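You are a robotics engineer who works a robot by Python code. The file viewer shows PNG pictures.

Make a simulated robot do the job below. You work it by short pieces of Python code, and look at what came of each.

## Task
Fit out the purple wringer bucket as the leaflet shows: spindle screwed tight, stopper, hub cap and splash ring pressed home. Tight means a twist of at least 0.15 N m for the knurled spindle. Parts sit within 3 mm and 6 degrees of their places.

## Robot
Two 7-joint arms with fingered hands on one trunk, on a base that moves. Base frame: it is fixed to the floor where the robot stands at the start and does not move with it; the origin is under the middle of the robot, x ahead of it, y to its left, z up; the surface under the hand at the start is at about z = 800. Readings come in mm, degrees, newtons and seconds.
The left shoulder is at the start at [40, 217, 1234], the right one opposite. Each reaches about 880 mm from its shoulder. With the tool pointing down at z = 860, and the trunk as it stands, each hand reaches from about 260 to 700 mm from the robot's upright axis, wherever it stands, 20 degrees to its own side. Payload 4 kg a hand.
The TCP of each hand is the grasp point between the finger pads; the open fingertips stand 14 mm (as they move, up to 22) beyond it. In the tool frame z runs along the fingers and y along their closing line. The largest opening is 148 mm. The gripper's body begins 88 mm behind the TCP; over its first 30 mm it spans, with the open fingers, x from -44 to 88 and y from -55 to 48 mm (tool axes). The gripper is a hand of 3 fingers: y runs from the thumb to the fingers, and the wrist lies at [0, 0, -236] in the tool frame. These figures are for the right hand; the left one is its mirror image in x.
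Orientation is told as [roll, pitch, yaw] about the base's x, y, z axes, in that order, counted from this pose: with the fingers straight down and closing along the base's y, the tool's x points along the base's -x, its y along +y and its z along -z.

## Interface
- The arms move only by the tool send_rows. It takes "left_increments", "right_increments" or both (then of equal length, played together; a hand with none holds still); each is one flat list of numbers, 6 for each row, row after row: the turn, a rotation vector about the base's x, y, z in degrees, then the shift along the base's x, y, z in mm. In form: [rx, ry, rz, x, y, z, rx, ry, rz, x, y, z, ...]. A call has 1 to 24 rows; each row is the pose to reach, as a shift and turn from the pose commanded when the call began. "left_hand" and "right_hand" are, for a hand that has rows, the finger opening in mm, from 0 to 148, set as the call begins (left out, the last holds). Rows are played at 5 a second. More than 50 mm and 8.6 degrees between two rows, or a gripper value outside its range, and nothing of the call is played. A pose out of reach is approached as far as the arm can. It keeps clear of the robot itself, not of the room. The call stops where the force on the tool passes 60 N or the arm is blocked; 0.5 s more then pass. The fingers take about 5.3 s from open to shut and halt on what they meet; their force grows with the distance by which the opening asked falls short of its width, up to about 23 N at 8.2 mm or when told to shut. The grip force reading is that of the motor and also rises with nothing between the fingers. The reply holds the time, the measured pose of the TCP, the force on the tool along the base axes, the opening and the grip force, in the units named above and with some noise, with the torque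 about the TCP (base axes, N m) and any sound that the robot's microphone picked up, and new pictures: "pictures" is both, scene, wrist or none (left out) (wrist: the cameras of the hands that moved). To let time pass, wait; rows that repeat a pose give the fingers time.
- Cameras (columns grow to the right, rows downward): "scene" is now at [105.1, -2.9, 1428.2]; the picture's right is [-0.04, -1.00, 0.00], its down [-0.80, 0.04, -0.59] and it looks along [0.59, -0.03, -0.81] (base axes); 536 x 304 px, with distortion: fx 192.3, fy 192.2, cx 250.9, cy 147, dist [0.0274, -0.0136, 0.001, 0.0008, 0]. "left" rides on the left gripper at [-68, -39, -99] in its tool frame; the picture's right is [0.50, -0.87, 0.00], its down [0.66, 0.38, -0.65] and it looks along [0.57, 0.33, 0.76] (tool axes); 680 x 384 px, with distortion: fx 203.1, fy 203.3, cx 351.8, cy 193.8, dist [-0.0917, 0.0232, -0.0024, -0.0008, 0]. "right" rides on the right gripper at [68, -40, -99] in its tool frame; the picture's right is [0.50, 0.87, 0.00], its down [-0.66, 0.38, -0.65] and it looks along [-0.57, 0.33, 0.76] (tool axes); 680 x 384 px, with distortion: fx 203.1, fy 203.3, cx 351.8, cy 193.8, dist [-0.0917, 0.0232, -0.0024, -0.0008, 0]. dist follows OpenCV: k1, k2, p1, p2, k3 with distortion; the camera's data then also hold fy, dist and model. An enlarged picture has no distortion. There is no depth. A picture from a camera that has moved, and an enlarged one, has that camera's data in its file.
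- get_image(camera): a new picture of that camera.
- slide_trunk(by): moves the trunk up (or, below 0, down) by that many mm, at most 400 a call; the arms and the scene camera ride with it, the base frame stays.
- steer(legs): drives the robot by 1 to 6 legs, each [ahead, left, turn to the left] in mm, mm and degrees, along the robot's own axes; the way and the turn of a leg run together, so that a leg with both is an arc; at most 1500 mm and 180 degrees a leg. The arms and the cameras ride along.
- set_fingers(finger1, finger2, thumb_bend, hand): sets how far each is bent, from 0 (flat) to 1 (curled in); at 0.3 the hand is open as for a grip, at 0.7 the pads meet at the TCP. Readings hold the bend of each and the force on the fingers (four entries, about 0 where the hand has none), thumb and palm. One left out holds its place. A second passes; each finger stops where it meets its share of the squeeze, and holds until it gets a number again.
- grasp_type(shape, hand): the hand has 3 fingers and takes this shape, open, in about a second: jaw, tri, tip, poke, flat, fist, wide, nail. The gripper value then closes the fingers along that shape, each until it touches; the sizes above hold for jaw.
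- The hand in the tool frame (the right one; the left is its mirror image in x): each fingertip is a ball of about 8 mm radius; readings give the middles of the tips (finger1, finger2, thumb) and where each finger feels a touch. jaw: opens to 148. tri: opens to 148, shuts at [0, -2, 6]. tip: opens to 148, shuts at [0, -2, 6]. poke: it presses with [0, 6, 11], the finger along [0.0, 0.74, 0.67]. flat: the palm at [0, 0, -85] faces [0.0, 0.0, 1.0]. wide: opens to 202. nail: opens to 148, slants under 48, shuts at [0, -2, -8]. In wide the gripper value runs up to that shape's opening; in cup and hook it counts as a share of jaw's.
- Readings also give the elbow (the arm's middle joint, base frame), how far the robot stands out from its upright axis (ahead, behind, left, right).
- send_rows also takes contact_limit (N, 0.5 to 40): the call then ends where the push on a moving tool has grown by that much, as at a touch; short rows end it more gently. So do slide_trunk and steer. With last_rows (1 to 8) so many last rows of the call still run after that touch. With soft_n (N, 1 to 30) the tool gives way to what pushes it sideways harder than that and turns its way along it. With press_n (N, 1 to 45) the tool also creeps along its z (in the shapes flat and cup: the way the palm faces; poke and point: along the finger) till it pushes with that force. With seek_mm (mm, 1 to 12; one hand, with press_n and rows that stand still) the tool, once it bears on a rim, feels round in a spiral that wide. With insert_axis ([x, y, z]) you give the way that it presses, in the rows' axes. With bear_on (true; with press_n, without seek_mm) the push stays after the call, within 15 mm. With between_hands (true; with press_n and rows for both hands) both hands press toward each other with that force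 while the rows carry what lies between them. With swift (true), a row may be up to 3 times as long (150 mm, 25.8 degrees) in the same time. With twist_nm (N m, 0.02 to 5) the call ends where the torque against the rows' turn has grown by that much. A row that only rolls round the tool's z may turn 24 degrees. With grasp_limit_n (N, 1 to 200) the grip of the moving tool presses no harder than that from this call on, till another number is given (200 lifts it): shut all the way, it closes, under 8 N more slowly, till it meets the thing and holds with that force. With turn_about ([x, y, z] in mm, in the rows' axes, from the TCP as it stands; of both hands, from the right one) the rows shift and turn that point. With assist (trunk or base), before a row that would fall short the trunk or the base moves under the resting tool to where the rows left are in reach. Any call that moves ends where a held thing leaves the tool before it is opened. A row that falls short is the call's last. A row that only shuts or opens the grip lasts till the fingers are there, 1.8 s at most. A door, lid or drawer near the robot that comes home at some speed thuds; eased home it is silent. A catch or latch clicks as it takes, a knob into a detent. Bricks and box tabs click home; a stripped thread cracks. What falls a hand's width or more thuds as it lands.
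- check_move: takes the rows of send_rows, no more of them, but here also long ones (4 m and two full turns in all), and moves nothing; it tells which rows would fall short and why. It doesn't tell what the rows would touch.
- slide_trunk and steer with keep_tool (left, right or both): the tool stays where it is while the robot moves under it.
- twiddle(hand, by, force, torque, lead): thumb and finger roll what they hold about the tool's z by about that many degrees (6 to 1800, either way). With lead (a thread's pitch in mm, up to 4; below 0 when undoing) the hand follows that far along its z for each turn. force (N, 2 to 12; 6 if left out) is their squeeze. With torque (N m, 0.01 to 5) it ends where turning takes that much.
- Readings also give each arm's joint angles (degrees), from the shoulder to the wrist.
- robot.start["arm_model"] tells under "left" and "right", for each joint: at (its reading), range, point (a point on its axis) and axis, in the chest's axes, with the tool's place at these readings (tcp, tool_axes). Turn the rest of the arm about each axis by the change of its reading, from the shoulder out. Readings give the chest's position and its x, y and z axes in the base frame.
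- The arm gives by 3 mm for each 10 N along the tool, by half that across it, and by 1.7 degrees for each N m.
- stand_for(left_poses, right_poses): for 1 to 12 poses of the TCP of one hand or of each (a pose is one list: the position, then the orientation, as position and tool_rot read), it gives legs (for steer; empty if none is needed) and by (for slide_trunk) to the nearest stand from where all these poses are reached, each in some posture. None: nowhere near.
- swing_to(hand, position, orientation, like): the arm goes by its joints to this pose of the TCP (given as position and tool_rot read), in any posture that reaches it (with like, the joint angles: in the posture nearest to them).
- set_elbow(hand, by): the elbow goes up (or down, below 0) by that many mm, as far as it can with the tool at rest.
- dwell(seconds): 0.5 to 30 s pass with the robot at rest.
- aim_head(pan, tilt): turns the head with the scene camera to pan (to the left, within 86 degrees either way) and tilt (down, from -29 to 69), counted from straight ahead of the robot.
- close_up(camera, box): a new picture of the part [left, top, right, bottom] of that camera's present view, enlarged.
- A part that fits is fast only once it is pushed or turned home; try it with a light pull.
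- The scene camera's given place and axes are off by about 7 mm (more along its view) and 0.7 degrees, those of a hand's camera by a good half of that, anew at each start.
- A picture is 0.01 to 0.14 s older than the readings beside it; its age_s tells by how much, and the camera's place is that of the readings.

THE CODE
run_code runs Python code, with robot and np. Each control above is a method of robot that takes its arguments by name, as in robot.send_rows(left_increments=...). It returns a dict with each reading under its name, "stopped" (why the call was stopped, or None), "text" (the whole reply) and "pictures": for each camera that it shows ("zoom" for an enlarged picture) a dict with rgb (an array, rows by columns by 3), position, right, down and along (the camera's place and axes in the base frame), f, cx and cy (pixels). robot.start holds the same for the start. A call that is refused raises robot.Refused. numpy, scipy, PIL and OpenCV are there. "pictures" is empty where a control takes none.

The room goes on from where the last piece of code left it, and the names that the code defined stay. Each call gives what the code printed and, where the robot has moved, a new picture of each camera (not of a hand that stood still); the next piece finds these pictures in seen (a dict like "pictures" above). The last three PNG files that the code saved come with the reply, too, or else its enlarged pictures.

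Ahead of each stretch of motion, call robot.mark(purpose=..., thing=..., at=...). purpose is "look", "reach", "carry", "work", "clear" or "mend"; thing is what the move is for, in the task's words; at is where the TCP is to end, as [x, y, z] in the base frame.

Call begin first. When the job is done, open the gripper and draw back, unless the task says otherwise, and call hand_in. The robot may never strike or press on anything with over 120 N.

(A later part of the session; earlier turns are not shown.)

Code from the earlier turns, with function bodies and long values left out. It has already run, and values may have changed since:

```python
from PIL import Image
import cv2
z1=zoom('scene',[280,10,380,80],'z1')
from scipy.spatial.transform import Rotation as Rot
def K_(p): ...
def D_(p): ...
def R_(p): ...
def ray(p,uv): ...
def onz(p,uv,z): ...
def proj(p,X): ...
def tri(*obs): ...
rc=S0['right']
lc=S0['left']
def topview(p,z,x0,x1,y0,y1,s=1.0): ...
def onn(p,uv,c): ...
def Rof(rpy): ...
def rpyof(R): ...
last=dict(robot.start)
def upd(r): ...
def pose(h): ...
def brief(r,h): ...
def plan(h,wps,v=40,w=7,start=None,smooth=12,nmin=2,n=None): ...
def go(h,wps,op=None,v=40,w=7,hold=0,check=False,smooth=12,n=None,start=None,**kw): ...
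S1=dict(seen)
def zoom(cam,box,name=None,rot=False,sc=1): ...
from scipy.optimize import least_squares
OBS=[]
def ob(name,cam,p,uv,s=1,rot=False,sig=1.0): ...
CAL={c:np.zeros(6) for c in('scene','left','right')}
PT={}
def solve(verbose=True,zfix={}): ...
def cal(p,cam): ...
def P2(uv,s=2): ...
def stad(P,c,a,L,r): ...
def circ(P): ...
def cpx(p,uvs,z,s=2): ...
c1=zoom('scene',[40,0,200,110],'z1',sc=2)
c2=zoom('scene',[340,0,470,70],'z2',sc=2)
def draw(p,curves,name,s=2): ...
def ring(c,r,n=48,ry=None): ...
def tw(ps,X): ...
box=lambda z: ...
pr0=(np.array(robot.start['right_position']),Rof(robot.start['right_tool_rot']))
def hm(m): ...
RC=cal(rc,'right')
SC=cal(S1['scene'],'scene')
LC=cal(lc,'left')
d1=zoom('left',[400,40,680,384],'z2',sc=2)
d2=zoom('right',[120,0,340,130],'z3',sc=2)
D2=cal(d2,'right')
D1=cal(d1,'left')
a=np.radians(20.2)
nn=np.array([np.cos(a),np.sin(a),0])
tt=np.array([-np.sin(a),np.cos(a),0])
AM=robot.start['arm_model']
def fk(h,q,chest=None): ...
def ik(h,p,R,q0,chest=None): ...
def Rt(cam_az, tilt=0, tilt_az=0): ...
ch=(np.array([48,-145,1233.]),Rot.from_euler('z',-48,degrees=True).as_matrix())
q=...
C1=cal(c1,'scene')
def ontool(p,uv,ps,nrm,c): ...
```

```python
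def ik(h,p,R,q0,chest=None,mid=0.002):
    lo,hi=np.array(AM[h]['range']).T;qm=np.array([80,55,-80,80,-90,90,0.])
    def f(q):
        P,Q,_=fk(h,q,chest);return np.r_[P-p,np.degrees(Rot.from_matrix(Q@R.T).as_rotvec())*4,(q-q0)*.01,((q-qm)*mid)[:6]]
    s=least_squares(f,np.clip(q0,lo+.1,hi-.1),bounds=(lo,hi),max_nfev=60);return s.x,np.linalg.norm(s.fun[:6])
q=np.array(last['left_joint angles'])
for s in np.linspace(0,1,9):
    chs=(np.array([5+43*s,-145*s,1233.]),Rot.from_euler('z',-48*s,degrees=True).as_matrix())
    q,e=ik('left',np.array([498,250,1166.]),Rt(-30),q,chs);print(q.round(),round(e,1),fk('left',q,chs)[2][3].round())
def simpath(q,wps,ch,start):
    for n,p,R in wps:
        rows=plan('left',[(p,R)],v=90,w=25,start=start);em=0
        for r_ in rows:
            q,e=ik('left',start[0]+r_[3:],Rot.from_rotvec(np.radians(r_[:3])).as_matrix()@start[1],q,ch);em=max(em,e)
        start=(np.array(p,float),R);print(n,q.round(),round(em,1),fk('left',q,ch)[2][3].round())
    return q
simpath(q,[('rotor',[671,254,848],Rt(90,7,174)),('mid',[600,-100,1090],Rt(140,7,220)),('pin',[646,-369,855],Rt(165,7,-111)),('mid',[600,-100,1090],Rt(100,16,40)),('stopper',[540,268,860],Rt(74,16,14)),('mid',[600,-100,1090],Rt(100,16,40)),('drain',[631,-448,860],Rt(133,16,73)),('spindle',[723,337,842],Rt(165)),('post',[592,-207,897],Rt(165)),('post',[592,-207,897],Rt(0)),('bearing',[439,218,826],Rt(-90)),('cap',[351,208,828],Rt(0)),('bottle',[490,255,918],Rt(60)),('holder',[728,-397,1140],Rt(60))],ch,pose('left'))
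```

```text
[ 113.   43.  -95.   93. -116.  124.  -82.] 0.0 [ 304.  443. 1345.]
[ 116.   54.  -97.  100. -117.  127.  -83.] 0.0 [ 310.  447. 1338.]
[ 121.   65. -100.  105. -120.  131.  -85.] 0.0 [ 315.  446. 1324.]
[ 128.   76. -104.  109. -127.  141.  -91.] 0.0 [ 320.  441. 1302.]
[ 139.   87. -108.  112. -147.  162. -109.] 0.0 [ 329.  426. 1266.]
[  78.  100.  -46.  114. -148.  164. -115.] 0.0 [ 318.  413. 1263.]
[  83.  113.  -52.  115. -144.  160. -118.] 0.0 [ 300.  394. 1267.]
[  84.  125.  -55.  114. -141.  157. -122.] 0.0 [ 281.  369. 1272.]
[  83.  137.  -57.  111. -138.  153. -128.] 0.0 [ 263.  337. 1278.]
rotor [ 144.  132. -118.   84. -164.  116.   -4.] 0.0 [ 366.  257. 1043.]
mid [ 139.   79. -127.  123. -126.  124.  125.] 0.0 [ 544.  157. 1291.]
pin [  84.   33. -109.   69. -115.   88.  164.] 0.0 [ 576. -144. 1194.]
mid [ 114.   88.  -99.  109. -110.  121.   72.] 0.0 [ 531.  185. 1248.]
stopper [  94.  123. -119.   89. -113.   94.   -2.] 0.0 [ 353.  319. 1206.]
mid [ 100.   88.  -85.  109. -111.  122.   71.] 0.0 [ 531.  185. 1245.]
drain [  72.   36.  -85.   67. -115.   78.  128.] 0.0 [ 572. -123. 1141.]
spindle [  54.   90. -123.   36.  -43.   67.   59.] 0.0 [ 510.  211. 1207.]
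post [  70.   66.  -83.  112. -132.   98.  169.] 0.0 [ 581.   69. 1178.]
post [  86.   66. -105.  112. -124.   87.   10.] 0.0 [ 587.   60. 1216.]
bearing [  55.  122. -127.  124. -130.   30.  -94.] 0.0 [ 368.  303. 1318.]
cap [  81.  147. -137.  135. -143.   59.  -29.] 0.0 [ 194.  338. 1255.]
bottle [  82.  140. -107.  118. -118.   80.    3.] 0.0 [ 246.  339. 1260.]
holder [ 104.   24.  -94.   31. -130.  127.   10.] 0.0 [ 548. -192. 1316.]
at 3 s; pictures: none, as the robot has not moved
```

```python
BK=dict(c=np.array([592,-207.]),a=np.radians(20.2),L=178,r0=99,r1=118,z0=816,z1=1018,hold=np.array([728.5,-397.]))
def finger2d(rt):
    f=(rt-8)/(81.5-8);an=np.radians(np.array([11.4,-33,-48])*(1-f)+np.array([39.5,22,11])*f)
    P=np.vstack([[34,-85],np.array([34,-85])+np.cumsum(np.array([48,34,23])[:,None]*np.stack([np.sin(an),np.cos(an)],1),0)])
    P[1:,0]+=(rt-P[3,0])*np.array([.4,.8,1]);return P
def handpts(rt):
    S=[];lab=[]
    for az in (30,150,270):
        F=finger2d(rt)
        for i in range(3):
            for s in np.linspace(0,1,4):
                r,z=F[i]*(1-s)+F[i+1]*s;S.append([r*np.cos(np.radians(az)),r*np.sin(np.radians(az)),z,9.5 if i<2 else 9.5-1.5*s]);lab.append('finger')
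    for z,rx,ry in ((-86,44,48),(-100,44,48),(-118,44,48),(-136,44,48),(-150,36,36),(-165,36,36),(-181,42,42),(-200,45,45),(-236,50,50)):
        for p in ring([0,0,z],rx,24,ry)[:-1]:S.append([*p,0]);lab.append('palm%d'%z)
    S+=[[-75,-43,-109,18],[-55,-32,-112,8]];lab+=['cam','cam']
    return np.array(S),np.array(lab)
def bdist(X):
    u=np.array([np.sin(BK['a']),-np.cos(BK['a'])]);d=X[:,:2]-BK['c'];z=X[:,2];s=np.clip(d@u,0,BK['L']);rho=np.linalg.norm(d-s[:,None]*u,axis=1)
    rz=BK['r0']+(BK['r1']-BK['r0'])*(np.minimum(z,BK['z1'])-BK['z0'])/(BK['z1']-BK['z0']);up=z-BK['z1']
    def comb(a,b):return np.where((a>0)&(b>0),np.hypot(a,b),np.maximum(a,b))
    wall=comb(np.abs(rho-rz-4)-4,up)
    arc=comb(np.abs(np.linalg.norm(d,axis=1)-122)-4,np.abs(z-BK['z1']+10)-10)
    hol=comb(np.linalg.norm(X[:,:2]-BK['hold'],axis=1)-24.5,np.abs(z-949)-29)
    return np.stack([wall,arc,hol],1)
def clear(p,R,rt,why=False):
    S,lab=handpts(rt);D=bdist(np.array(p)+S[:,:3]@R.T)-S[:,3:]
    if why:return [(n,lab[D[:,k].argmin()].item(),round(float(D[:,k].min()),1)) for k,n in enumerate(('wall','arc','holder'))]
    return D.min()
HP={}
_hp=handpts
def handpts(rt):
    if rt not in HP:HP[rt]=_hp(rt)
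    return HP[rt]
for name,p,rt,up in (('rotor',[646,-369,860],25,30),('stopper',[631,-448,864],21,15)):
    for tilt in ((0,4,7,10) if name=='rotor' else (10,13,16,19,22,25)):
        best=max((min(clear(np.array(p)+[0,0,dz],Rt(ca,tilt,ta),rt) for dz in(0,up)),ca,ta) for ca in range(0,360,8) for ta in (range(200,340,10) if name=='rotor' else range(30,110,6)))
        print(name,tilt,np.round(best,1),clear(p,Rt(best[1],tilt,best[2]),rt,True))
```

```text
rotor 0 [  1. 264. 330.] [('wall', 'cam', 12.8), ('arc', 'palm-136', 2.3), ('holder', 'finger', 13.5)]
rotor 4 [  8. 256. 320.] [('wall', 'cam', 8.5), ('arc', 'palm-136', 9.1), ('holder', 'palm-118', 8.5)]
rotor 7 [  8.9 312.  250. ] [('wall', 'cam', 10.0), ('arc', 'palm-136', 11.5), ('holder', 'cam', 13.8)]
rotor 10 [  9.6  32.  230. ] [('wall', 'cam', 34.8), ('arc', 'palm-136', 12.9), ('holder', 'finger', 16.2)]
stopper 10 [ -5.3 136.   54. ] [('wall', 'finger', -5.3), ('arc', 'cam', 31.6), ('holder', 'palm-118', 23.3)]
stopper 13 [ -3. 136.  60.] [('wall', 'finger', -3.0), ('arc', 'cam', 29.5), ('holder', 'palm-118', 19.9)]
stopper 16 [ -2.1 136.   60. ] [('wall', 'finger', -2.1), ('arc', 'cam', 28.1), ('holder', 'palm-136', 14.6)]
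stopper 19 [ -1.1 136.   54. ] [('wall', 'finger', -1.1), ('arc', 'cam', 26.0), ('holder', 'palm-136', 6.1)]
stopper 22 [ -0.3 136.   60. ] [('wall', 'finger', -0.3), ('arc', 'cam', 27.8), ('holder', 'palm-136', 5.9)]
stopper 25 [  0.3 136.   66. ] [('wall', 'finger', 0.3), ('arc', 'palm-200', 16.9), ('holder', 'palm-136', 6.2)]
at 3 s; pictures: none, as the robot has not moved
```

```python
p=np.array([646,-369,860.])
for tilt in (4,5,6):
  for ca in (24,32,40,48,150,165,180,200,230,256,290,305,315):
    best=max((min(clear(p+[0,0,dz],Rt(ca,tilt,ta),25) for dz in(0,30)),ta) for ta in range(200,340,5))
    print(tilt,ca,np.round(best,1),clear(p+[0,0,30],Rt(ca,tilt,best[1]),25,True))
```

```text
4 24 [  6.7 285. ] [('wall', 'cam', 18.0), ('arc', 'palm-118', 6.7), ('holder', 'finger', 8.2)]
4 32 [  5.8 255. ] [('wall', 'cam', 23.8), ('arc', 'palm-118', 5.8), ('holder', 'finger', 5.9)]
4 40 [  4.9 235. ] [('wall', 'cam', 29.2), ('arc', 'palm-118', 5.0), ('holder', 'finger', 4.9)]
4 48 [  5. 240.] [('wall', 'cam', 33.7), ('arc', 'palm-118', 5.5), ('holder', 'finger', 5.0)]
4 150 [-14.8 200. ] [('wall', 'cam', 29.6), ('arc', 'cam', -14.8), ('holder', 'finger', 8.6)]
4 165 [  3.8 255. ] [('wall', 'cam', 17.7), ('arc', 'palm-118', 3.8), ('holder', 'finger', 3.9)]
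4 180 [  5.4 290. ] [('wall', 'cam', 11.9), ('arc', 'palm-118', 5.4), ('holder', 'finger', 7.2)]
4 200 [  5.8 305. ] [('wall', 'cam', 8.6), ('arc', 'palm-118', 5.8), ('holder', 'palm-86', 11.2)]
4 230 [  7.3 315. ] [('wall', 'cam', 10.1), ('arc', 'palm-118', 7.3), ('holder', 'palm-86', 10.2)]
4 256 [  8. 320.] [('wall', 'cam', 11.3), ('arc', 'palm-118', 8.0), ('holder', 'palm-86', 10.6)]
4 290 [  5.4 240. ] [('wall', 'cam', 13.2), ('arc', 'palm-118', 5.4), ('holder', 'finger', 5.4)]
4 305 [  7.1 290. ] [('wall', 'cam', 12.3), ('arc', 'palm-118', 7.1), ('holder', 'finger', 10.1)]
4 315 [  4. 250.] [('wall', 'cam', 16.8), ('arc', 'palm-118', 4.5), ('holder', 'cam', 10.6)]
5 24 [  8.4 275. ] [('wall', 'cam', 19.9), ('arc', 'palm-100', 8.4), ('holder', 'finger', 8.6)]
5 32 [  6.5 245. ] [('wall', 'cam', 26.4), ('arc', 'palm-118', 6.5), ('holder', 'finger', 6.6)]
5 40 [  5.5 230. ] [('wall', 'cam', 31.4), ('arc', 'palm-118', 5.5), ('holder', 'finger', 5.5)]
5 48 [  5.4 235. ] [('wall', 'cam', 35.9), ('arc', 'cam', 5.7), ('holder', 'finger', 5.4)]
5 150 [-13.5 260. ] [('wall', 'cam', 32.8), ('arc', 'cam', -13.5), ('holder', 'finger', 6.5)]
5 165 [  4.4 245. ] [('wall', 'cam', 15.3), ('arc', 'palm-118', 4.5), ('holder', 'finger', 4.4)]
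5 180 [  7. 280.] [('wall', 'cam', 10.1), ('arc', 'palm-100', 7.2), ('holder', 'finger', 7.0)]
5 200 [  7.1 310. ] [('wall', 'cam', 9.9), ('arc', 'palm-118', 7.6), ('holder', 'palm-86', 9.7)]
5 230 [  6.2 315. ] [('wall', 'cam', 9.9), ('arc', 'palm-100', 9.1), ('holder', 'palm-86', 8.8)]
5 256 [  6.8 315. ] [('wall', 'cam', 9.6), ('arc', 'palm-100', 10.2), ('holder', 'palm-86', 9.4)]
5 290 [  5.7 235. ] [('wall', 'cam', 12.3), ('arc', 'palm-118', 6.2), ('holder', 'finger', 5.7)]
5 305 [  8.5 270. ] [('wall', 'cam', 11.6), ('arc', 'palm-100', 8.5), ('holder', 'finger', 10.2)]
5 315 [  5.8 250. ] [('wall', 'cam', 15.7), ('arc', 'palm-118', 6.1), ('holder', 'cam', 11.5)]
6 24 [  9.3 265. ] [('wall', 'cam', 22.5), ('arc', 'palm-100', 9.4), ('holder', 'finger', 9.3)]
6 32 [  7.2 240. ] [('wall', 'cam', 28.7), ('arc', 'palm-118', 7.4), ('holder', 'finger', 7.2)]
6 40 [  5.8 230. ] [('wall', 'cam', 33.3), ('arc', 'palm-118', 6.7), ('holder', 'finger', 5.8)]
6 48 [  5.5 235. ] [('wall', 'cam', 37.7), ('arc', 'cam', 6.0), ('holder', 'finger', 5.5)]
6 150 [-11.6 260. ] [('wall', 'cam', 31.8), ('arc', 'cam', -11.6), ('holder', 'finger', 6.6)]
6 165 [  4.9 240. ] [('wall', 'cam', 13.2), ('arc', 'palm-118', 5.3), ('holder', 'finger', 4.9)]
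6 180 [  6.5 280. ] [('wall', 'cam', 9.8), ('arc', 'palm-100', 8.5), ('holder', 'finger', 6.5)]
6 200 [  6.2 305. ] [('wall', 'cam', 9.5), ('arc', 'palm-100', 8.9), ('holder', 'palm-86', 8.8)]
6 230 [  4.8 310. ] [('wall', 'cam', 8.6), ('arc', 'palm-100', 10.6), ('holder', 'palm-86', 7.8)]
6 256 [  5.1 315. ] [('wall', 'cam', 8.6), ('arc', 'palm-100', 11.4), ('holder', 'palm-86', 8.1)]
6 290 [  6.2 230. ] [('wall', 'cam', 11.7), ('arc', 'palm-118', 6.6), ('holder', 'finger', 6.2)]
6 305 [  8.9 255. ] [('wall', 'cam', 11.7), ('arc', 'palm-100', 8.9), ('holder', 'finger', 10.7)]
6 315 [  7.6 250. ] [('wall', 'cam', 14.7), ('arc', 'palm-100', 7.7), ('holder', 'cam', 12.6)]
at 3 s; pictures: none, as the robot has not moved
```

```python
Rp=Rt(-60,6,186)
go('left',[([666,254,935],Rp),([671,254,850],Rp)],check=True)
robot.mark(purpose='reach',thing='rotor',at=[671,254,852])
r=go('left',[([640,252,1020],Rt(-52,4,186)),([666,254,930],Rp)],op=52,v=22,smooth=30)
```

```text
every row is in reach
left fingertips at the last pose, as now bent (base frame): [[753.0, 254.0, 853.0], [630.0, 325.0, 841.0], [630.0, 183.0, 839.0]]
t 7.4 stopped: None {'position': [665.5, 254.9, 929.2], 'tool_rot': [3.8, -4.8, -30.0], 'contact_force': [0.3, -0.3, 0.4], 'torque': [-0.02, 0.02, 0.01], 'finger_gap': 50.9, 'gripper_force': 0.0, 'finger forces': [0.0, 0.1, 0.0, 0.0, 0.1, 0.0], 'fingertips': [[-28.8, 15.8, 5.7], [29.1, 17.5, 5.6], [-0.4, -34.0, 5.3]], 'joint angles': [87.0, 27.0, -98.0, 55.4, -117.4, 90.1, -117.3]}
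at 7 s; pictures: scene, left
```

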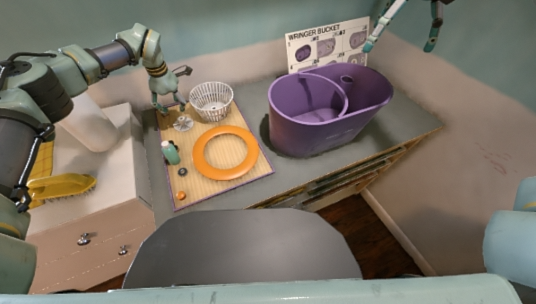

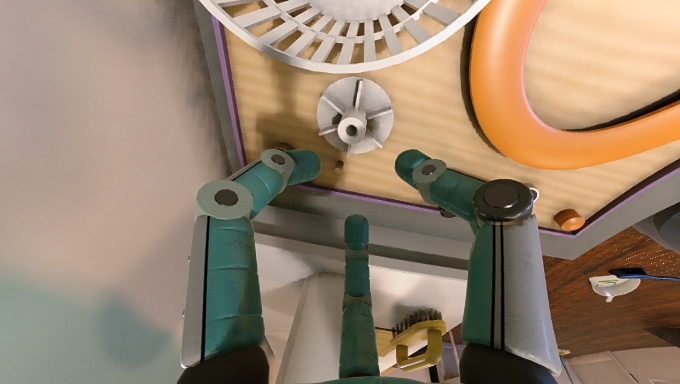

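```python
e1=zoom('left',[280,70,430,180],'z1',sc=2)
e2=zoom('scene',[130,55,230,138],'z2',sc=2)
e3=zoom('left',[510,180,623,244],'z3',sc=2)
E0=dict(seen)
```

```text
at 7 s; pictures: z1.png, z2.png, z3.png
```

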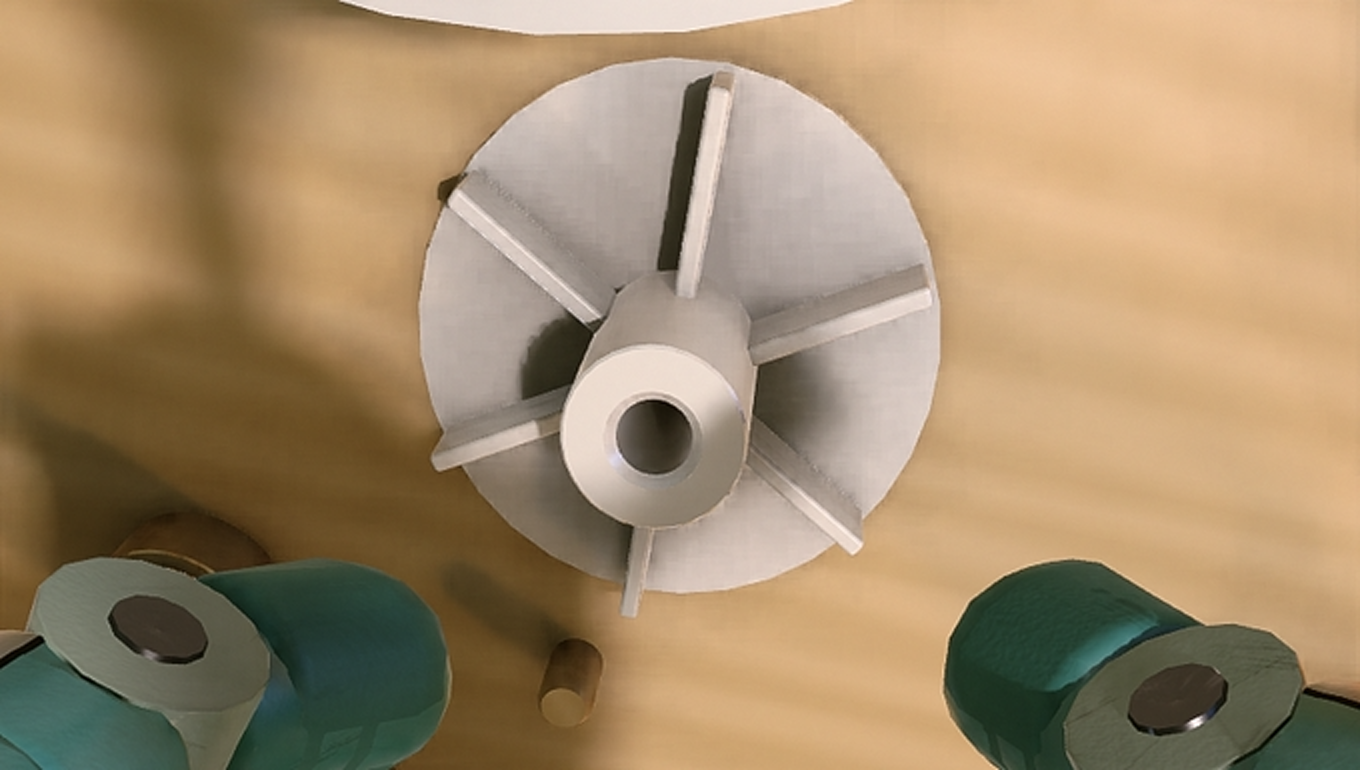

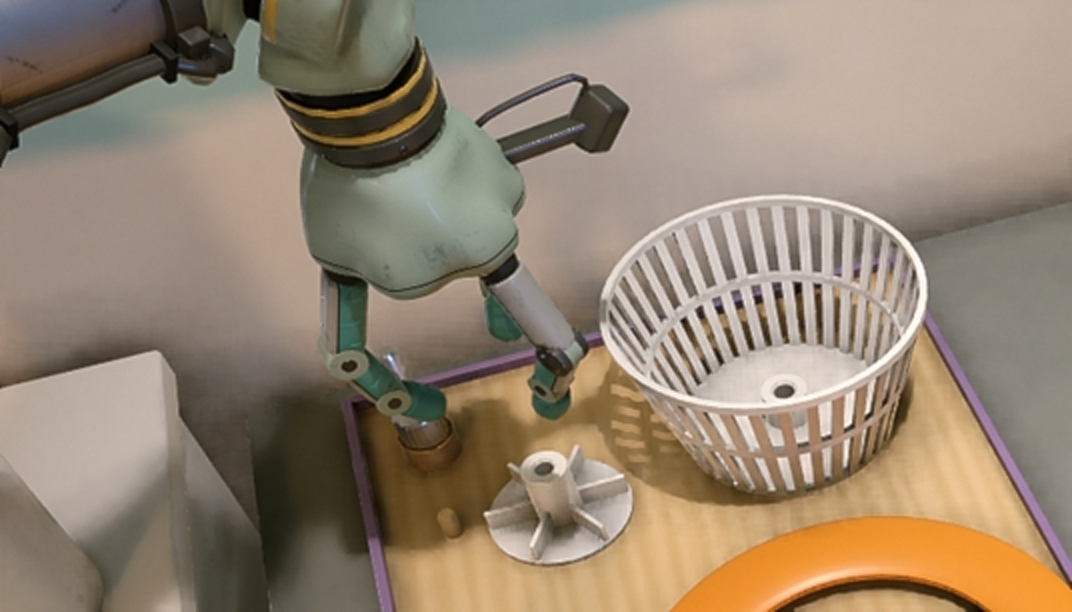

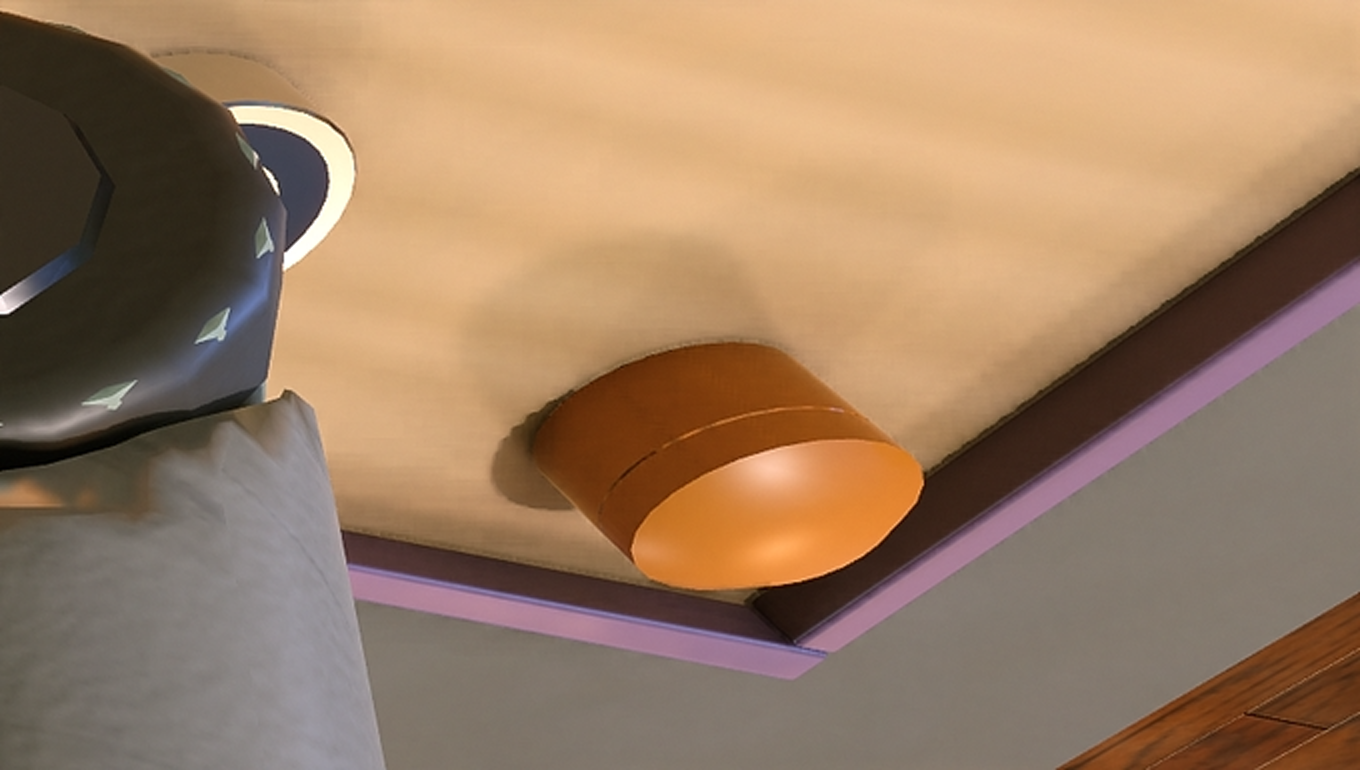

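```python
for a_ in [('rotor','left',e1,(655,439),2),('peg','left',e1,(564,706),2),('cap','left',e3,(777,514),2),('mat2','left',e3,(793,679),2),('rotor','scene',e2,(543,467),2),('bhub','scene',e2,(784,389),2),('mat1','scene',e2,(341,402),2)]:ob(*a_)
OBS[:]=[o for o in OBS if not(o['name']=='peg' and o['view'].startswith('right[ 366'))]
solve()
L=cal(E0['left'],'left');ps=pose('left');ps0=(np.array(robot.start['left_position']),Rof(robot.start['left_tool_rot']))
n1=np.array([-.5,-.866,0]);r1=np.array([-.866,.5,0])
for P_,ps_,t_,f_ in ((L,ps,[(503,198),(429,170)],[(226,197),(278,159)]),(cal(lc,'left'),ps0,[(534,197),(511,137)],[(191,198),(205,137)])):
    print('thumb',[ontool(P_,u,ps_,[-1,0,0],9.5) for u in t_],'f1',[(lambda X:(round(X@r1,1),round(X[2],1)))(ontool(P_,u,ps_,n1,9.5)) for u in f_])
E1=cal(e1,'left')
for z in (812,815,818):print(z,cpx(E1,[(419,315),(670,58),(941,340),(690,593),(490,140),(860,165),(510,520)],z))
print(cpx(E1,[(562,435),(650,345),(748,440),(655,528)],PT['rotor'][2]))
for z in (824,828,832):print(z,cpx(E1,[(452,197),(720,87),(930,296),(857,550),(628,615),(436,465)],z))
tips=np.array(last['left_fingertips'])
draw(E1,[tw(ps,t) for t in tips]+[ring(PT['rotor'],12)],'z1');
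```

```text
scene [-0.43 -0.1  -0.2 ] [4.06 4.27 3.53] +- [0.3  0.26 0.21] [3.66 4.24 4.11]
left [ 0.09 -0.35  0.16] [ 1.17 -0.71 -2.24] +- [0.26 0.34 0.24] [2.85 2.79 3.24]
right [-0.48 -0.29 -0.39] [0.34 3.51 1.58] +- [0.23 0.19 0.17] [2.04 2.78 3.28]
arcb [ 712.9 -205.  1018. ] +- [3.3 2.6 4.3] [0.6 1.1]
arcf [ 500.8 -280.2 1016.3] +- [2.2 2.1 4.3] [0.3 0.6]
bearing [441.7 217.6 823.4] +- [2.4 3.2 4.3] [0.5 0.3 0.1]
bhub [745.3 127.9 838.4] +- [5.2 3.5 6. ] [0.3 0.8 0.4]
bottle [492.4 254.5 921.1] +- [2.4 3.1 3.7] [0.3 0.1 1.3]
cap [352.9 206.9 830.5] +- [2.5 3.2 4.3] [0.4 0.3 0. ]
drain [ 632.  -449.2  823.1] +- [3.1 2.2 6.6] [0.1 0.8]
holder [ 729.4 -398.9  976.7] +- [4.  2.3 5.4] [0.  0.6]
l23 [ 941.  -453.   968.5] +- [5.9 3.1 5.5] [0.4 0.1 0.9]
lTL [ 901.6 -174.7 1068.2] +- [4.  3.  4.1] [0.3 0.2]
lTR [1047.  -566.1 1068.1] +- [9.7 4.8 5.9] [0.3 0.  0.4]
mat1 [767.1 400.5 819.7] +- [3.7 4.8 4.9] [0.3 0.2 0.8]
mat2 [302.5 222.9 821.2] +- [3.  3.4 4.6] [0.4 2.3 0.1]
mat3 [ 431.7 -108.7  809.9] +- [2.5 2.4 7.1] [0.2 0.1]
peg [663.2 314.  827.5] +- [2.6 4.  4.3] [0.1 0.2 0. ]
post [ 594.4 -207.6  881.9] +- [2.4 2.5 5. ] [0.1 0.5]
rotor [675.9 254.5 849.2] +- [2.5 3.5 4.2] [0.5 0.  0.8 0.1 0.5]
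spindle [726.9 337.1 888.8] +- [3.2 4.3 4.4] [0.2 0.1 1. ]
stopper [542.8 266.9 862.1] +- [2.5 3.2 4.1] [0.9 0.4 0.9]
tabc [215.4 253.3 806.9] +- [3.6 4.9 6.4] [0.4 0.1]
thumb [array([ -9.5 , -61.52, -54.53]), array([ -9.5 , -44.79, -26.23])] f1 [(np.float64(56.1), np.float64(-50.3)), (np.float64(46.7), np.float64(-17.6))]
thumb [array([ -9.5 , -69.06, -60.04]), array([ -9.5 , -78.88, -30.57])] f1 [(np.float64(62.5), np.float64(-56.5)), (np.float64(74.6), np.float64(-25.2))]
812 (array([676.17, 255.82,  41.31]), array([ 0.1,  0.7,  1. ,  0.3,  0.2, -1.7, -0.7]))
815 (array([676.44, 254.83,  40.75]), array([ 0.1,  0.7,  1. ,  0.3,  0.2, -1.7, -0.6]))
818 (array([676.7 , 253.84,  40.19]), array([ 0.1,  0.7,  0.9,  0.3,  0.2, -1.6, -0.6]))
(array([676.  , 254.64,  13.01]), array([-0.,  0., -0.,  0.]))
824 (array([675.92, 255.49,  40.69]), array([-0. ,  0.1, -0.1,  0.1,  0. , -0. ]))
828 (array([676.3 , 254.1 ,  39.91]), array([-0. ,  0.1, -0.1,  0.1,  0. , -0. ]))
832 (array([676.67, 252.72,  39.13]), array([-0. ,  0.1, -0.1,  0. ,  0. , -0. ]))
at 7 s; pictures: z1.png
```

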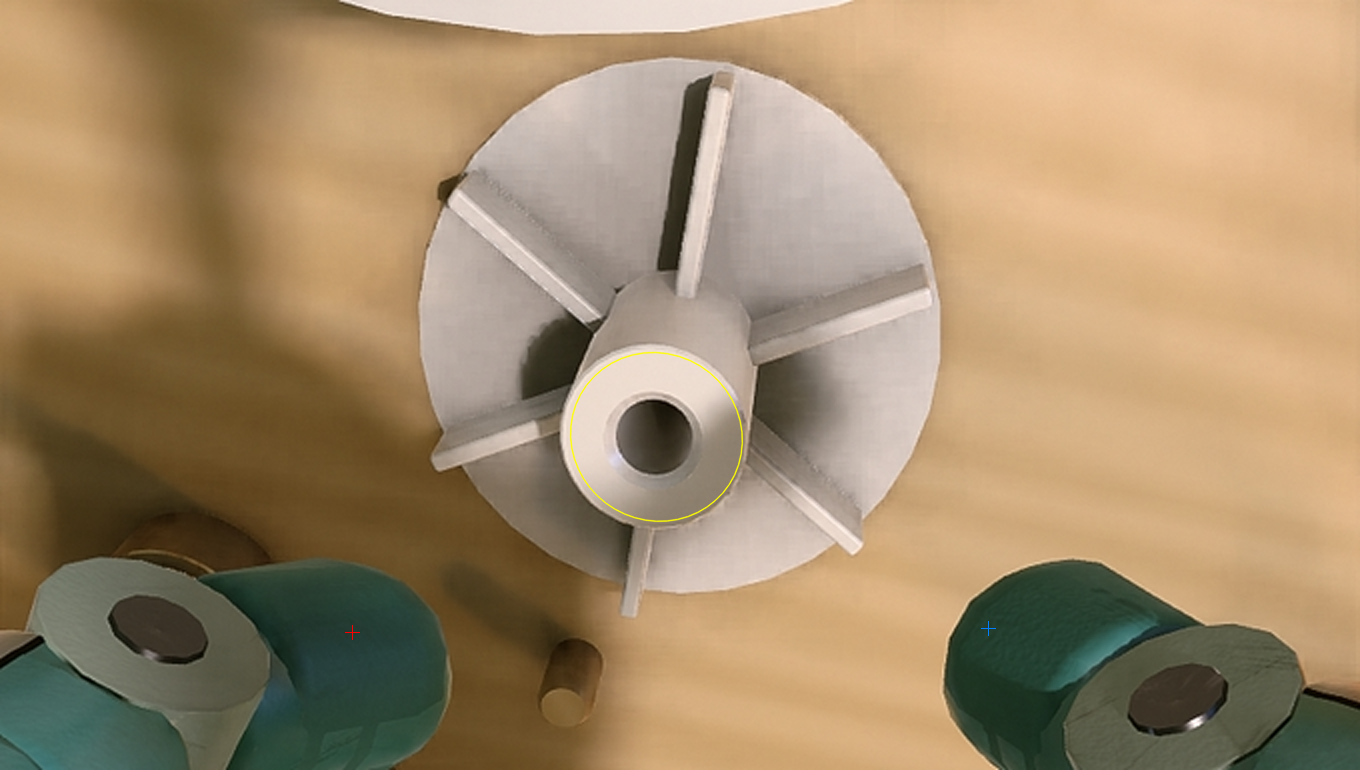

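```python
e4=zoom('left',[245,135,465,260],'z1',sc=2)
draw(cal(e4,'left'),[tw(ps,t) for t in tips],'z1')
t0=np.array(robot.start['left_fingertips'])
draw(cal(d1,'left'),[tw((np.array([496.4,249.3,1166.3]),Rof([-.1,.1,0])),t) for t in t0],'z2')
e5=zoom('scene',[140,80,200,114])
draw(cal(e5,'scene'),[tw(ps,t) for t in tips],'z3');print(e4['f'],e1['f'],d1['f'])
```

```text
603.1 679.4 206.3
at 7 s; pictures: z1.png, z2.png, z3.png
```

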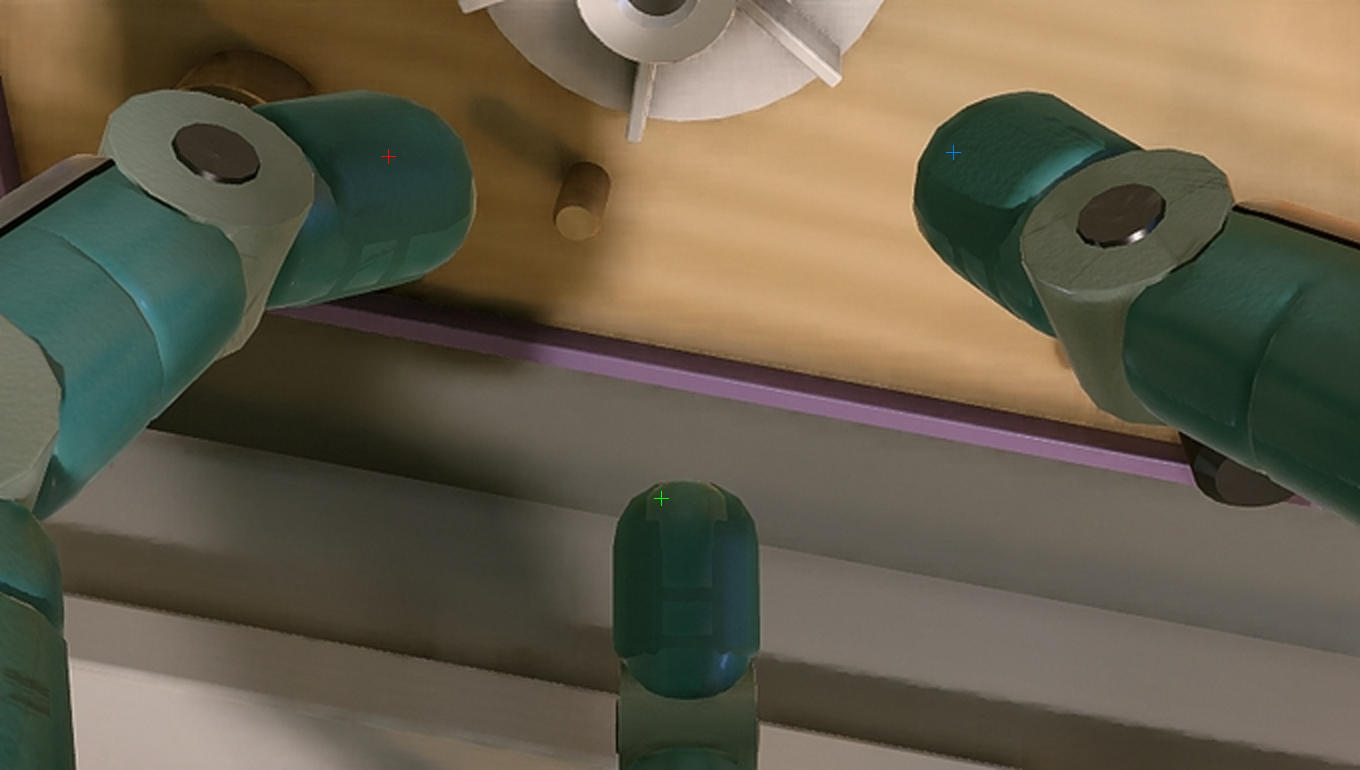

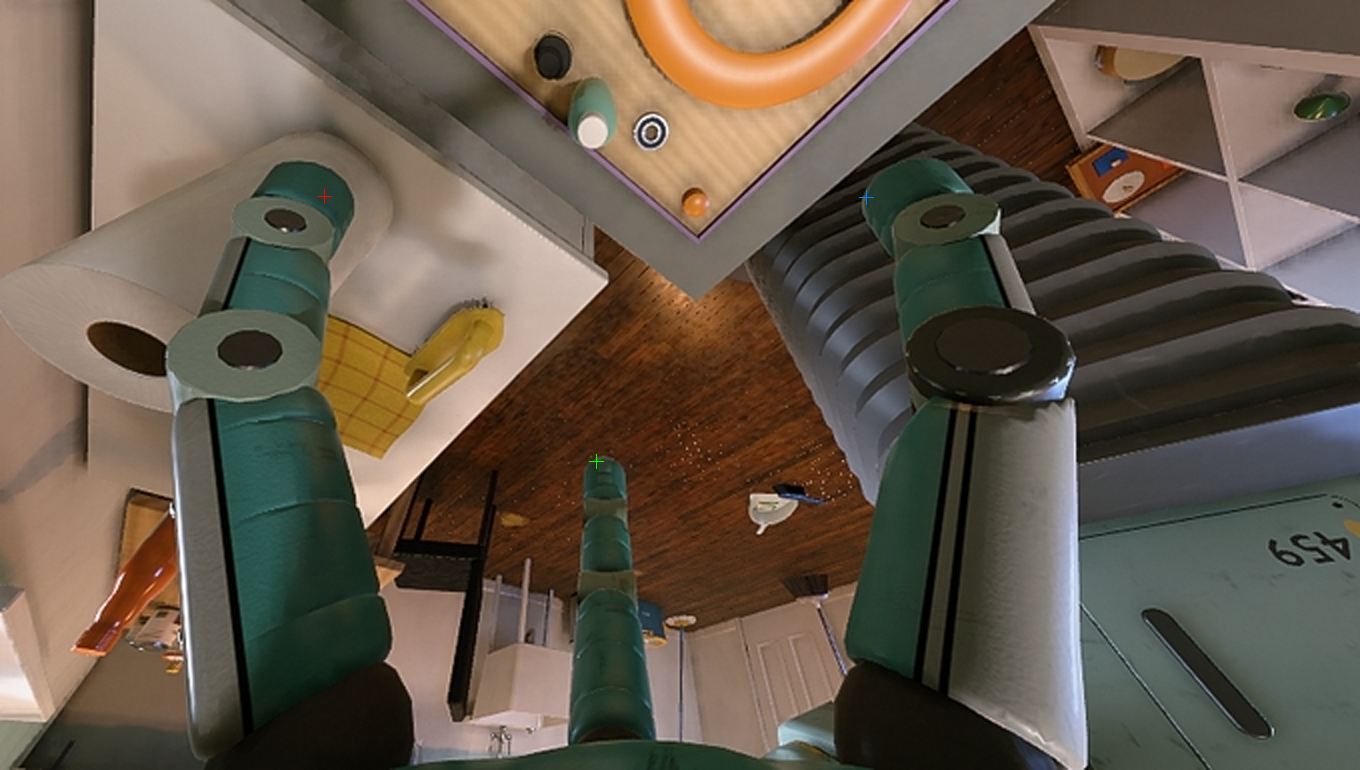

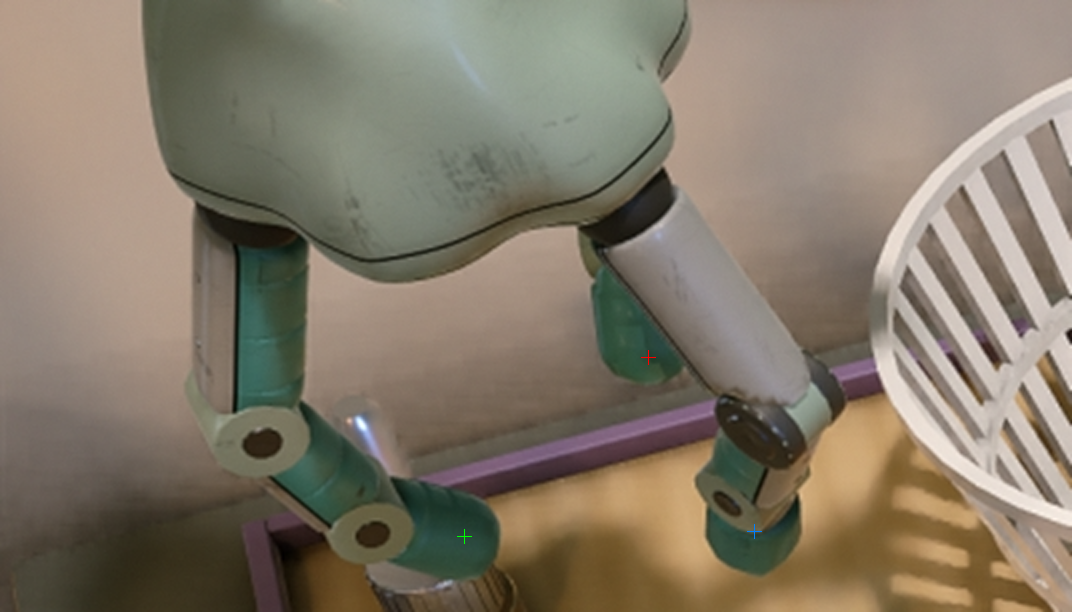

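```python
KN={}
VERT=[]   # pairs of points on one upright axis
def solve(verbose=True,zfix=None,sv=(.0012,.3)):
    zfix=ZF if zfix is None else zfix
    names=sorted({o['name'] for o in OBS});vs={n for pr_ in VERT for n in pr_}
    names=[n for n in names if len({o['view'] for o in OBS if o['name']==n})>1 or n in zfix or n in KN or n in vs]
    O=[o for o in OBS if o['name'] in names];views=sorted({o['view'] for o in O});cams=list(CAL)
    def init(n):
        if n in KN:return KN[n][0]
        A=np.eye(3)*1e-6;b=A@np.array([600,0,850.])
        for pr_ in VERT:
            if n in pr_:
                for m in pr_:
                    if m in PT:b=A@PT[m]
        for o in O:
            if o['name']==n: d=o['R']@o['d'];M=np.eye(3)-np.outer(d,d);A=A+M;b=b+M@o['o']
        return np.linalg.solve(A,b)
    x0=np.r_[np.concatenate([CAL[c] for c in cams]),np.zeros(6*len(views)),np.concatenate([PT[n] if n in PT else init(n) for n in names])]
    ci=np.array([cams.index(o['cam']) for o in O]);vi=np.array([views.index(o['view']) for o in O]);ni=np.array([names.index(o['name']) for o in O])
    oo=np.array([o['o'] for o in O]);RR=np.array([o['R'] for o in O]);dd=np.array([o['d'] for o in O]);sg=np.array([o['sig'] for o in O])
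    pr=np.array([[.012]*3+[6,6,9],[.007]*3+[3.5,3.5,5],[.007]*3+[3.5,3.5,5]]);ix={n:i for i,n in enumerate(names)}
    kn=[n for n in KN if n in ix];ki=[ix[n] for n in kn];kp=np.array([KN[n][0] for n in kn]);ks=np.array([KN[n][1] for n in kn])[:,None]
    def f(x,raw=False):
        C=x[:18].reshape(3,6);V=x[18:18+6*len(views)].reshape(-1,6);P=x[18+6*len(views):].reshape(-1,3)
        c=C[ci]+V[vi]
        q=np.einsum('nji,nj->ni',RR,P[ni]-oo)-c[:,3:];dist=np.linalg.norm(q,axis=1)[:,None]
        e=q/dist-Rot.from_rotvec(c[:,:3]).apply(dd)
        if raw:return np.linalg.norm(e*dist,axis=1)
        return np.r_[(e/sg[:,None]).ravel(),(C/pr).ravel(),(V/np.array([sv[0]]*3+[sv[1]]*3)).ravel(),[(P[ix[n],2]-z)/s for n,(z,s) in zfix.items() if n in ix],((P[ki]-kp)/ks).ravel(),[(P[ix[a],k]-P[ix[b],k])/.2 for a,b in VERT if a in ix and b in ix for k in(0,1)]]
    s=least_squares(f,x0,loss='soft_l1',f_scale=2,x_scale='jac',max_nfev=60);x=s.x
    sd=np.sqrt(np.diag(np.linalg.pinv(s.jac.T@s.jac,rcond=1e-14)))
    for i,c in enumerate(cams):
        CAL[c]=x[6*i:6*i+6];print(c,np.degrees(CAL[c][:3]),CAL[c][3:],'+-',np.degrees(sd[6*i:6*i+3]),sd[6*i+3:6*i+6])
    res=f(x,True);k=18+6*len(views)
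    for i,n in enumerate(names):
        PT[n]=x[k+3*i:k+3*i+3]
        if verbose is True or n in verbose:print(n,PT[n].round(1) if n not in KN else ('off',(PT[n]-KN[n][0]).round(1)),'+-',sd[k+3*i:k+3*i+3].round(1),res[ni==i].round(1))
ZF={}
pl1=(np.array([496.4,249.3,1166.3]),Rof([-.1,.1,0]))
for i,(u,w_) in enumerate(zip([(388,185),(686,548),(1002,188)],[(641,345),(460,537),(754,533)])):
    KN['tA%d'%i]=(tw(ps,tips[i])[0],1.0);ob('tA%d'%i,'left',e4,u,2,sig=2);ob('tA%d'%i,'scene',e5,w_,2,sig=2)
for i,(u,w_) in enumerate(zip([(308,205),(605,476),(910,205)],[(552,339),(418,553),(797,428)])):
    KN['tB%d'%i]=(tw(pl1,t0[i])[0],1.0);ob('tB%d'%i,'left',d1,u,2,sig=2);ob('tB%d'%i,'scene',c1,w_,2,sig=1.5)
tr0=np.array(robot.start['right_fingertips'])
for i,u in enumerate([(499,110),(354,249),(213,106)]):
    KN['tC%d'%i]=(tw(pr0,tr0[i])[0],1.0);ob('tC%d'%i,'right',rc,u,1,sig=2)
solve()
```

```text
scene [-0.59  0.07 -0.19] [1.   3.06 5.22] +- [0.21 0.18 0.17] [2.54 2.59 2.03]
left [ 0.43 -0.59  0.2 ] [-1.12 -4.71  4.96] +- [0.23 0.35 0.17] [1.07 0.84 1.22]
right [-0.37 -0.37 -0.39] [0.05 3.99 6.35] +- [0.17 0.13 0.13] [1.12 1.22 1.43]
arcb [ 717.  -205.  1013.1] +- [2.3 1.4 2.5] [0.7 1.4]
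arcf [ 503.9 -280.5 1012. ] +- [1.3 1.2 2.5] [0.2 0.5]
bearing [445.2 220.3 816.3] +- [1.3 1.4 2.4] [0.3 0.2 0.3]
bhub [748.7 128.5 833.2] +- [4.6 1.6 4.5] [0.4 0.9 0.7]
bottle [495.6 256.8 915.9] +- [1.1 1.1 1.7] [0.3 0.2 1.6]
cap [356.5 210.1 821.3] +- [1.4 1.5 2.1] [0.6 0.6 0.1]
drain [ 635.2 -450.5  818. ] +- [2.2 1.5 5.1] [0.1 1.1]
holder [ 732.9 -399.8  972.4] +- [2.9 1.2 3.9] [0.  0.5]
l23 [ 945.3 -454.1  963.8] +- [4.7 2.  3.7] [0.2 0.1 0.4]
lTL [ 906.8 -174.6 1063.1] +- [2.7 1.4 2.1] [0.1 0.1]
lTR [1051.1 -567.4 1064. ] +- [8.4 4.  4.1] [0.5 0.2 1. ]
mat1 [771.2 402.1 813.6] +- [2.4 2.3 2.6] [0.4 0.2 0.6]
mat2 [305.9 226.3 811.5] +- [2.  1.8 2.5] [0.5 2.3 0. ]
mat3 [ 434.4 -108.3  804.5] +- [2.  1.5 5.9] [0.4 0.2]
peg [666.9 315.1 821.3] +- [0.9 1.3 1.7] [0.5 0.5 0.1]
post [ 597.8 -207.7  876.4] +- [1.4 1.4 3.2] [0.  0.1]
rotor [679.3 255.6 843.9] +- [0.7 0.9 1.4] [0.4 0.1 0.6 0.1 1. ]
spindle [731.  338.8 883. ] +- [2.  1.9 2.2] [0.2 0.1 1. ]
stopper [546.  269.  856.6] +- [1.5 1.3 2.3] [1.1 0.5 1.2]
tA0 ('off', array([1. , 0.1, 0.1])) +- [0.7 0.7 0.8] [0.2 0.9]
tA1 ('off', array([-0.6,  0.3,  0.1])) +- [0.7 0.7 0.8] [0.2 0.8]
tA2 ('off', array([-0.5,  0.1, -0.4])) +- [0.7 0.6 0.8] [0.1 1. ]
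tB0 ('off', array([0.5, 0.3, 0.3])) +- [0.9 0.9 0.9] [1.2 0.6]
tB1 ('off', array([ 0.1, -0.3, -0.1])) +- [0.9 0.9 0.9] [0.9 0.2]
tB2 ('off', array([-0.3, -0.9,  0.5])) +- [0.9 0.9 0.9] [1.5 0.2]
tC0 ('off', array([-0.2,  0.5,  0.4])) +- [0.9 1.  1. ] [1.]
tC1 ('off', array([-0.1, -0.1, -0.2])) +- [1.  0.9 0.9] [0.8]
tC2 ('off', array([-0.5, -0.5, -0.1])) +- [0.9 0.9 1. ] [1.1]
tabc [217.6 257.6 798.1] +- [2.7 3.9 5.1] [1.8 0.7]
at 7 s; pictures: none, as the robot has not moved
```

```python
L=cal(E0['left'],'left')
for P_,ps_,t_,f_ in ((L,ps,[(503,198),(429,170)],[(226,197),(278,159)]),(cal(lc,'left'),ps0,[(534,197),(511,137)],[(191,198),(205,137)])):
    print('thumb',[ontool(P_,u,ps_,[-1,0,0],10.5) for u in t_],'f1',[(lambda X:(round(X@r1,1).item(),round(X[2],1).item()))(ontool(P_,u,ps_,n1,10.5)) for u in f_])
print([(lambda X:(X@[.866,.5,0],X[2]))(ontool(cal(e5,'scene'),P2(u),ps,[.5,-.866,0],10.5)) for u in [(262,443),(372,534)]])
g=np.array([678.7,255.6,840])
robot.mark(purpose='reach',thing='rotor',at=g.tolist())
r=go('left',[([677,255.5,875],Rp),(g,Rp)],op=42,v=20,pictures='wrist')
f1=zoom('left',[265,130,445,260],'z1',sc=2)
```

```text
thumb [array([-10.5 , -58.18, -46.9 ]), array([-10.5 , -41.78, -18.8 ])] f1 [(56.9, -44.9), (48.1, -13.9)]
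thumb [array([-10.5 , -65.53, -52.42]), array([-10.5 , -75.28, -23.33])] f1 [(62.7, -50.9), (74.4, -21.2)]
[(np.float64(58.38985151506505), np.float64(-45.22151433789742)), (np.float64(49.306028219750445), np.float64(-13.61305579194618))]
t 9.7 stopped: None {'position': [679.8, 253.1, 841.2], 'tool_rot': [3.4, -4.9, -30.0], 'contact_force': [0.6, 0.4, -0.4], 'torque': [0.06, 0.0, -0.02], 'finger_gap': 43.0, 'gripper_force': 0.1, 'finger forces': [0.1, 0.1, 0.0, 0.0, 0.0, 0.0], 'fingertips': [[-24.8, 14.1, 6.0], [23.9, 13.3, 5.0], [0.4, -29.8, 5.8]], 'joint angles': [77.6, 19.4, -96.3, 37.5, -114.8, 81.2, -123.5]}
at 10 s; pictures: scene, left, z1.png
```

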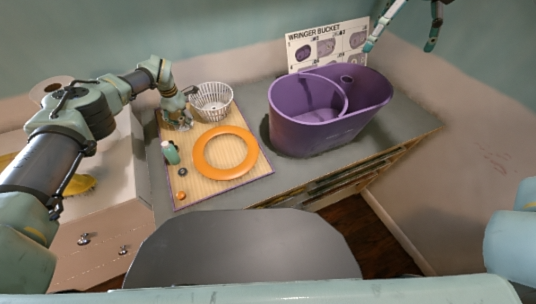

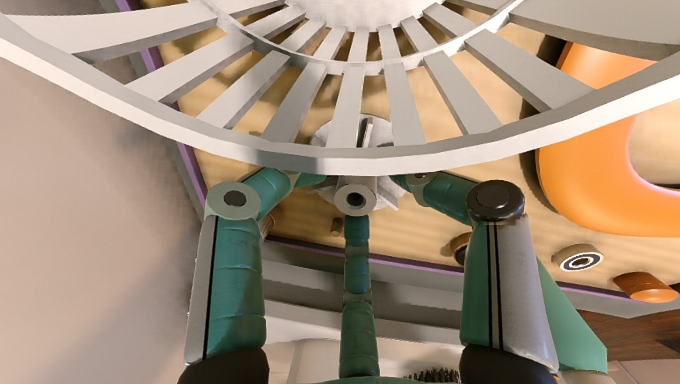

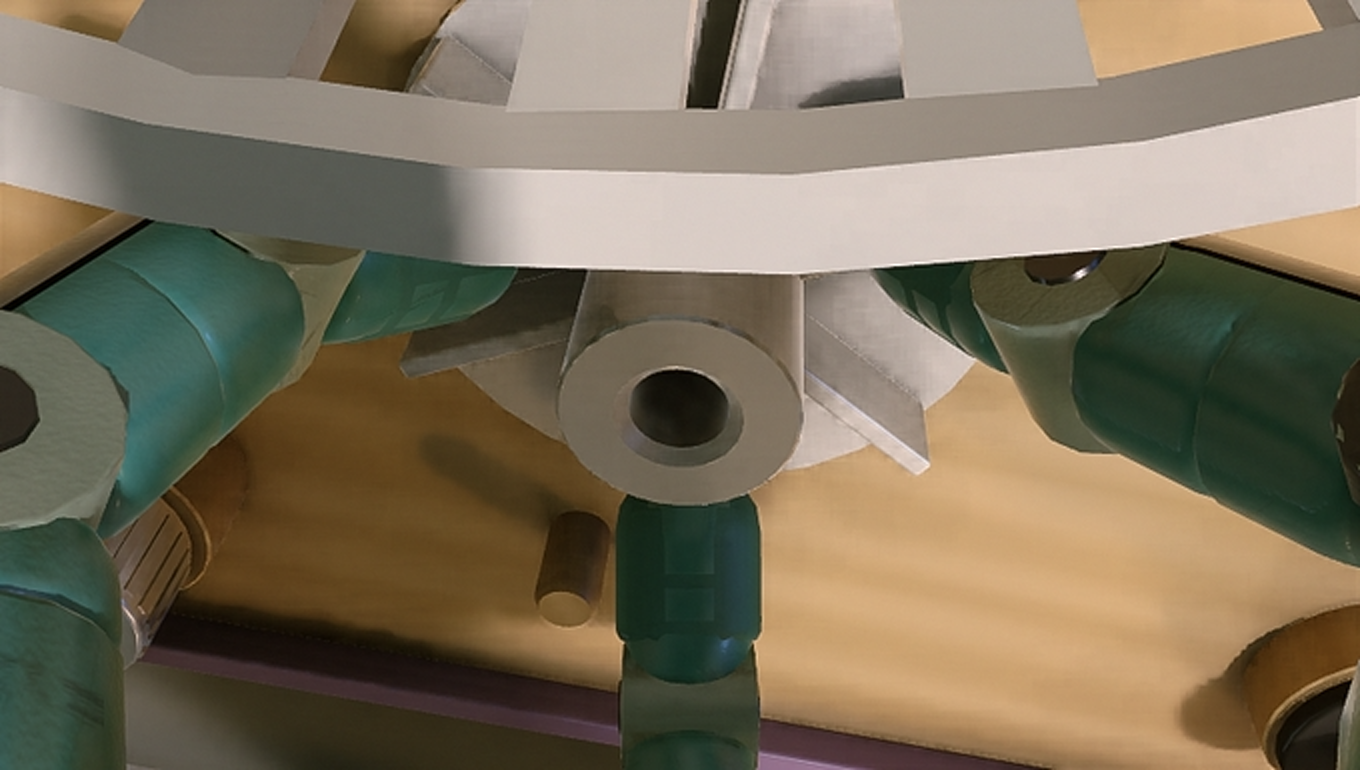

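```python
f2=zoom('left',[540,225,680,310],'z2',sc=2)
ob('rotor','left',f1,(682,412),2);ob('peg','left',f1,(564,608),2)
solve(['rotor','peg'])
print(cpx(cal(f1,'left'),[(557,410),(680,320),(804,412),(682,506)],PT['rotor'][2]))
```

```text
scene [-0.56  0.08 -0.2 ] [1.09 3.24 5.43] +- [0.2  0.18 0.17] [2.52 2.55 2.02]
left [ 0.35 -0.26  0.3 ] [-2.19 -4.96  5.16] +- [0.21 0.26 0.16] [0.83 0.75 1.16]
right [-0.37 -0.35 -0.41] [0.1  4.06 6.05] +- [0.17 0.12 0.13] [1.12 1.22 1.41]
peg [666.2 314.1 822.5] +- [0.8 1.1 1.3] [0.4 0.5 0.3 0.1]
rotor [678.8 255.1 844.6] +- [0.7 0.8 1.2] [0.3 0.1 0.8 0.2 1.  0.1]
(array([678.21, 255.8 ,  12.64]), array([ 0.2, -0.2,  0.2, -0.2]))
at 10 s; pictures: z2.png
```

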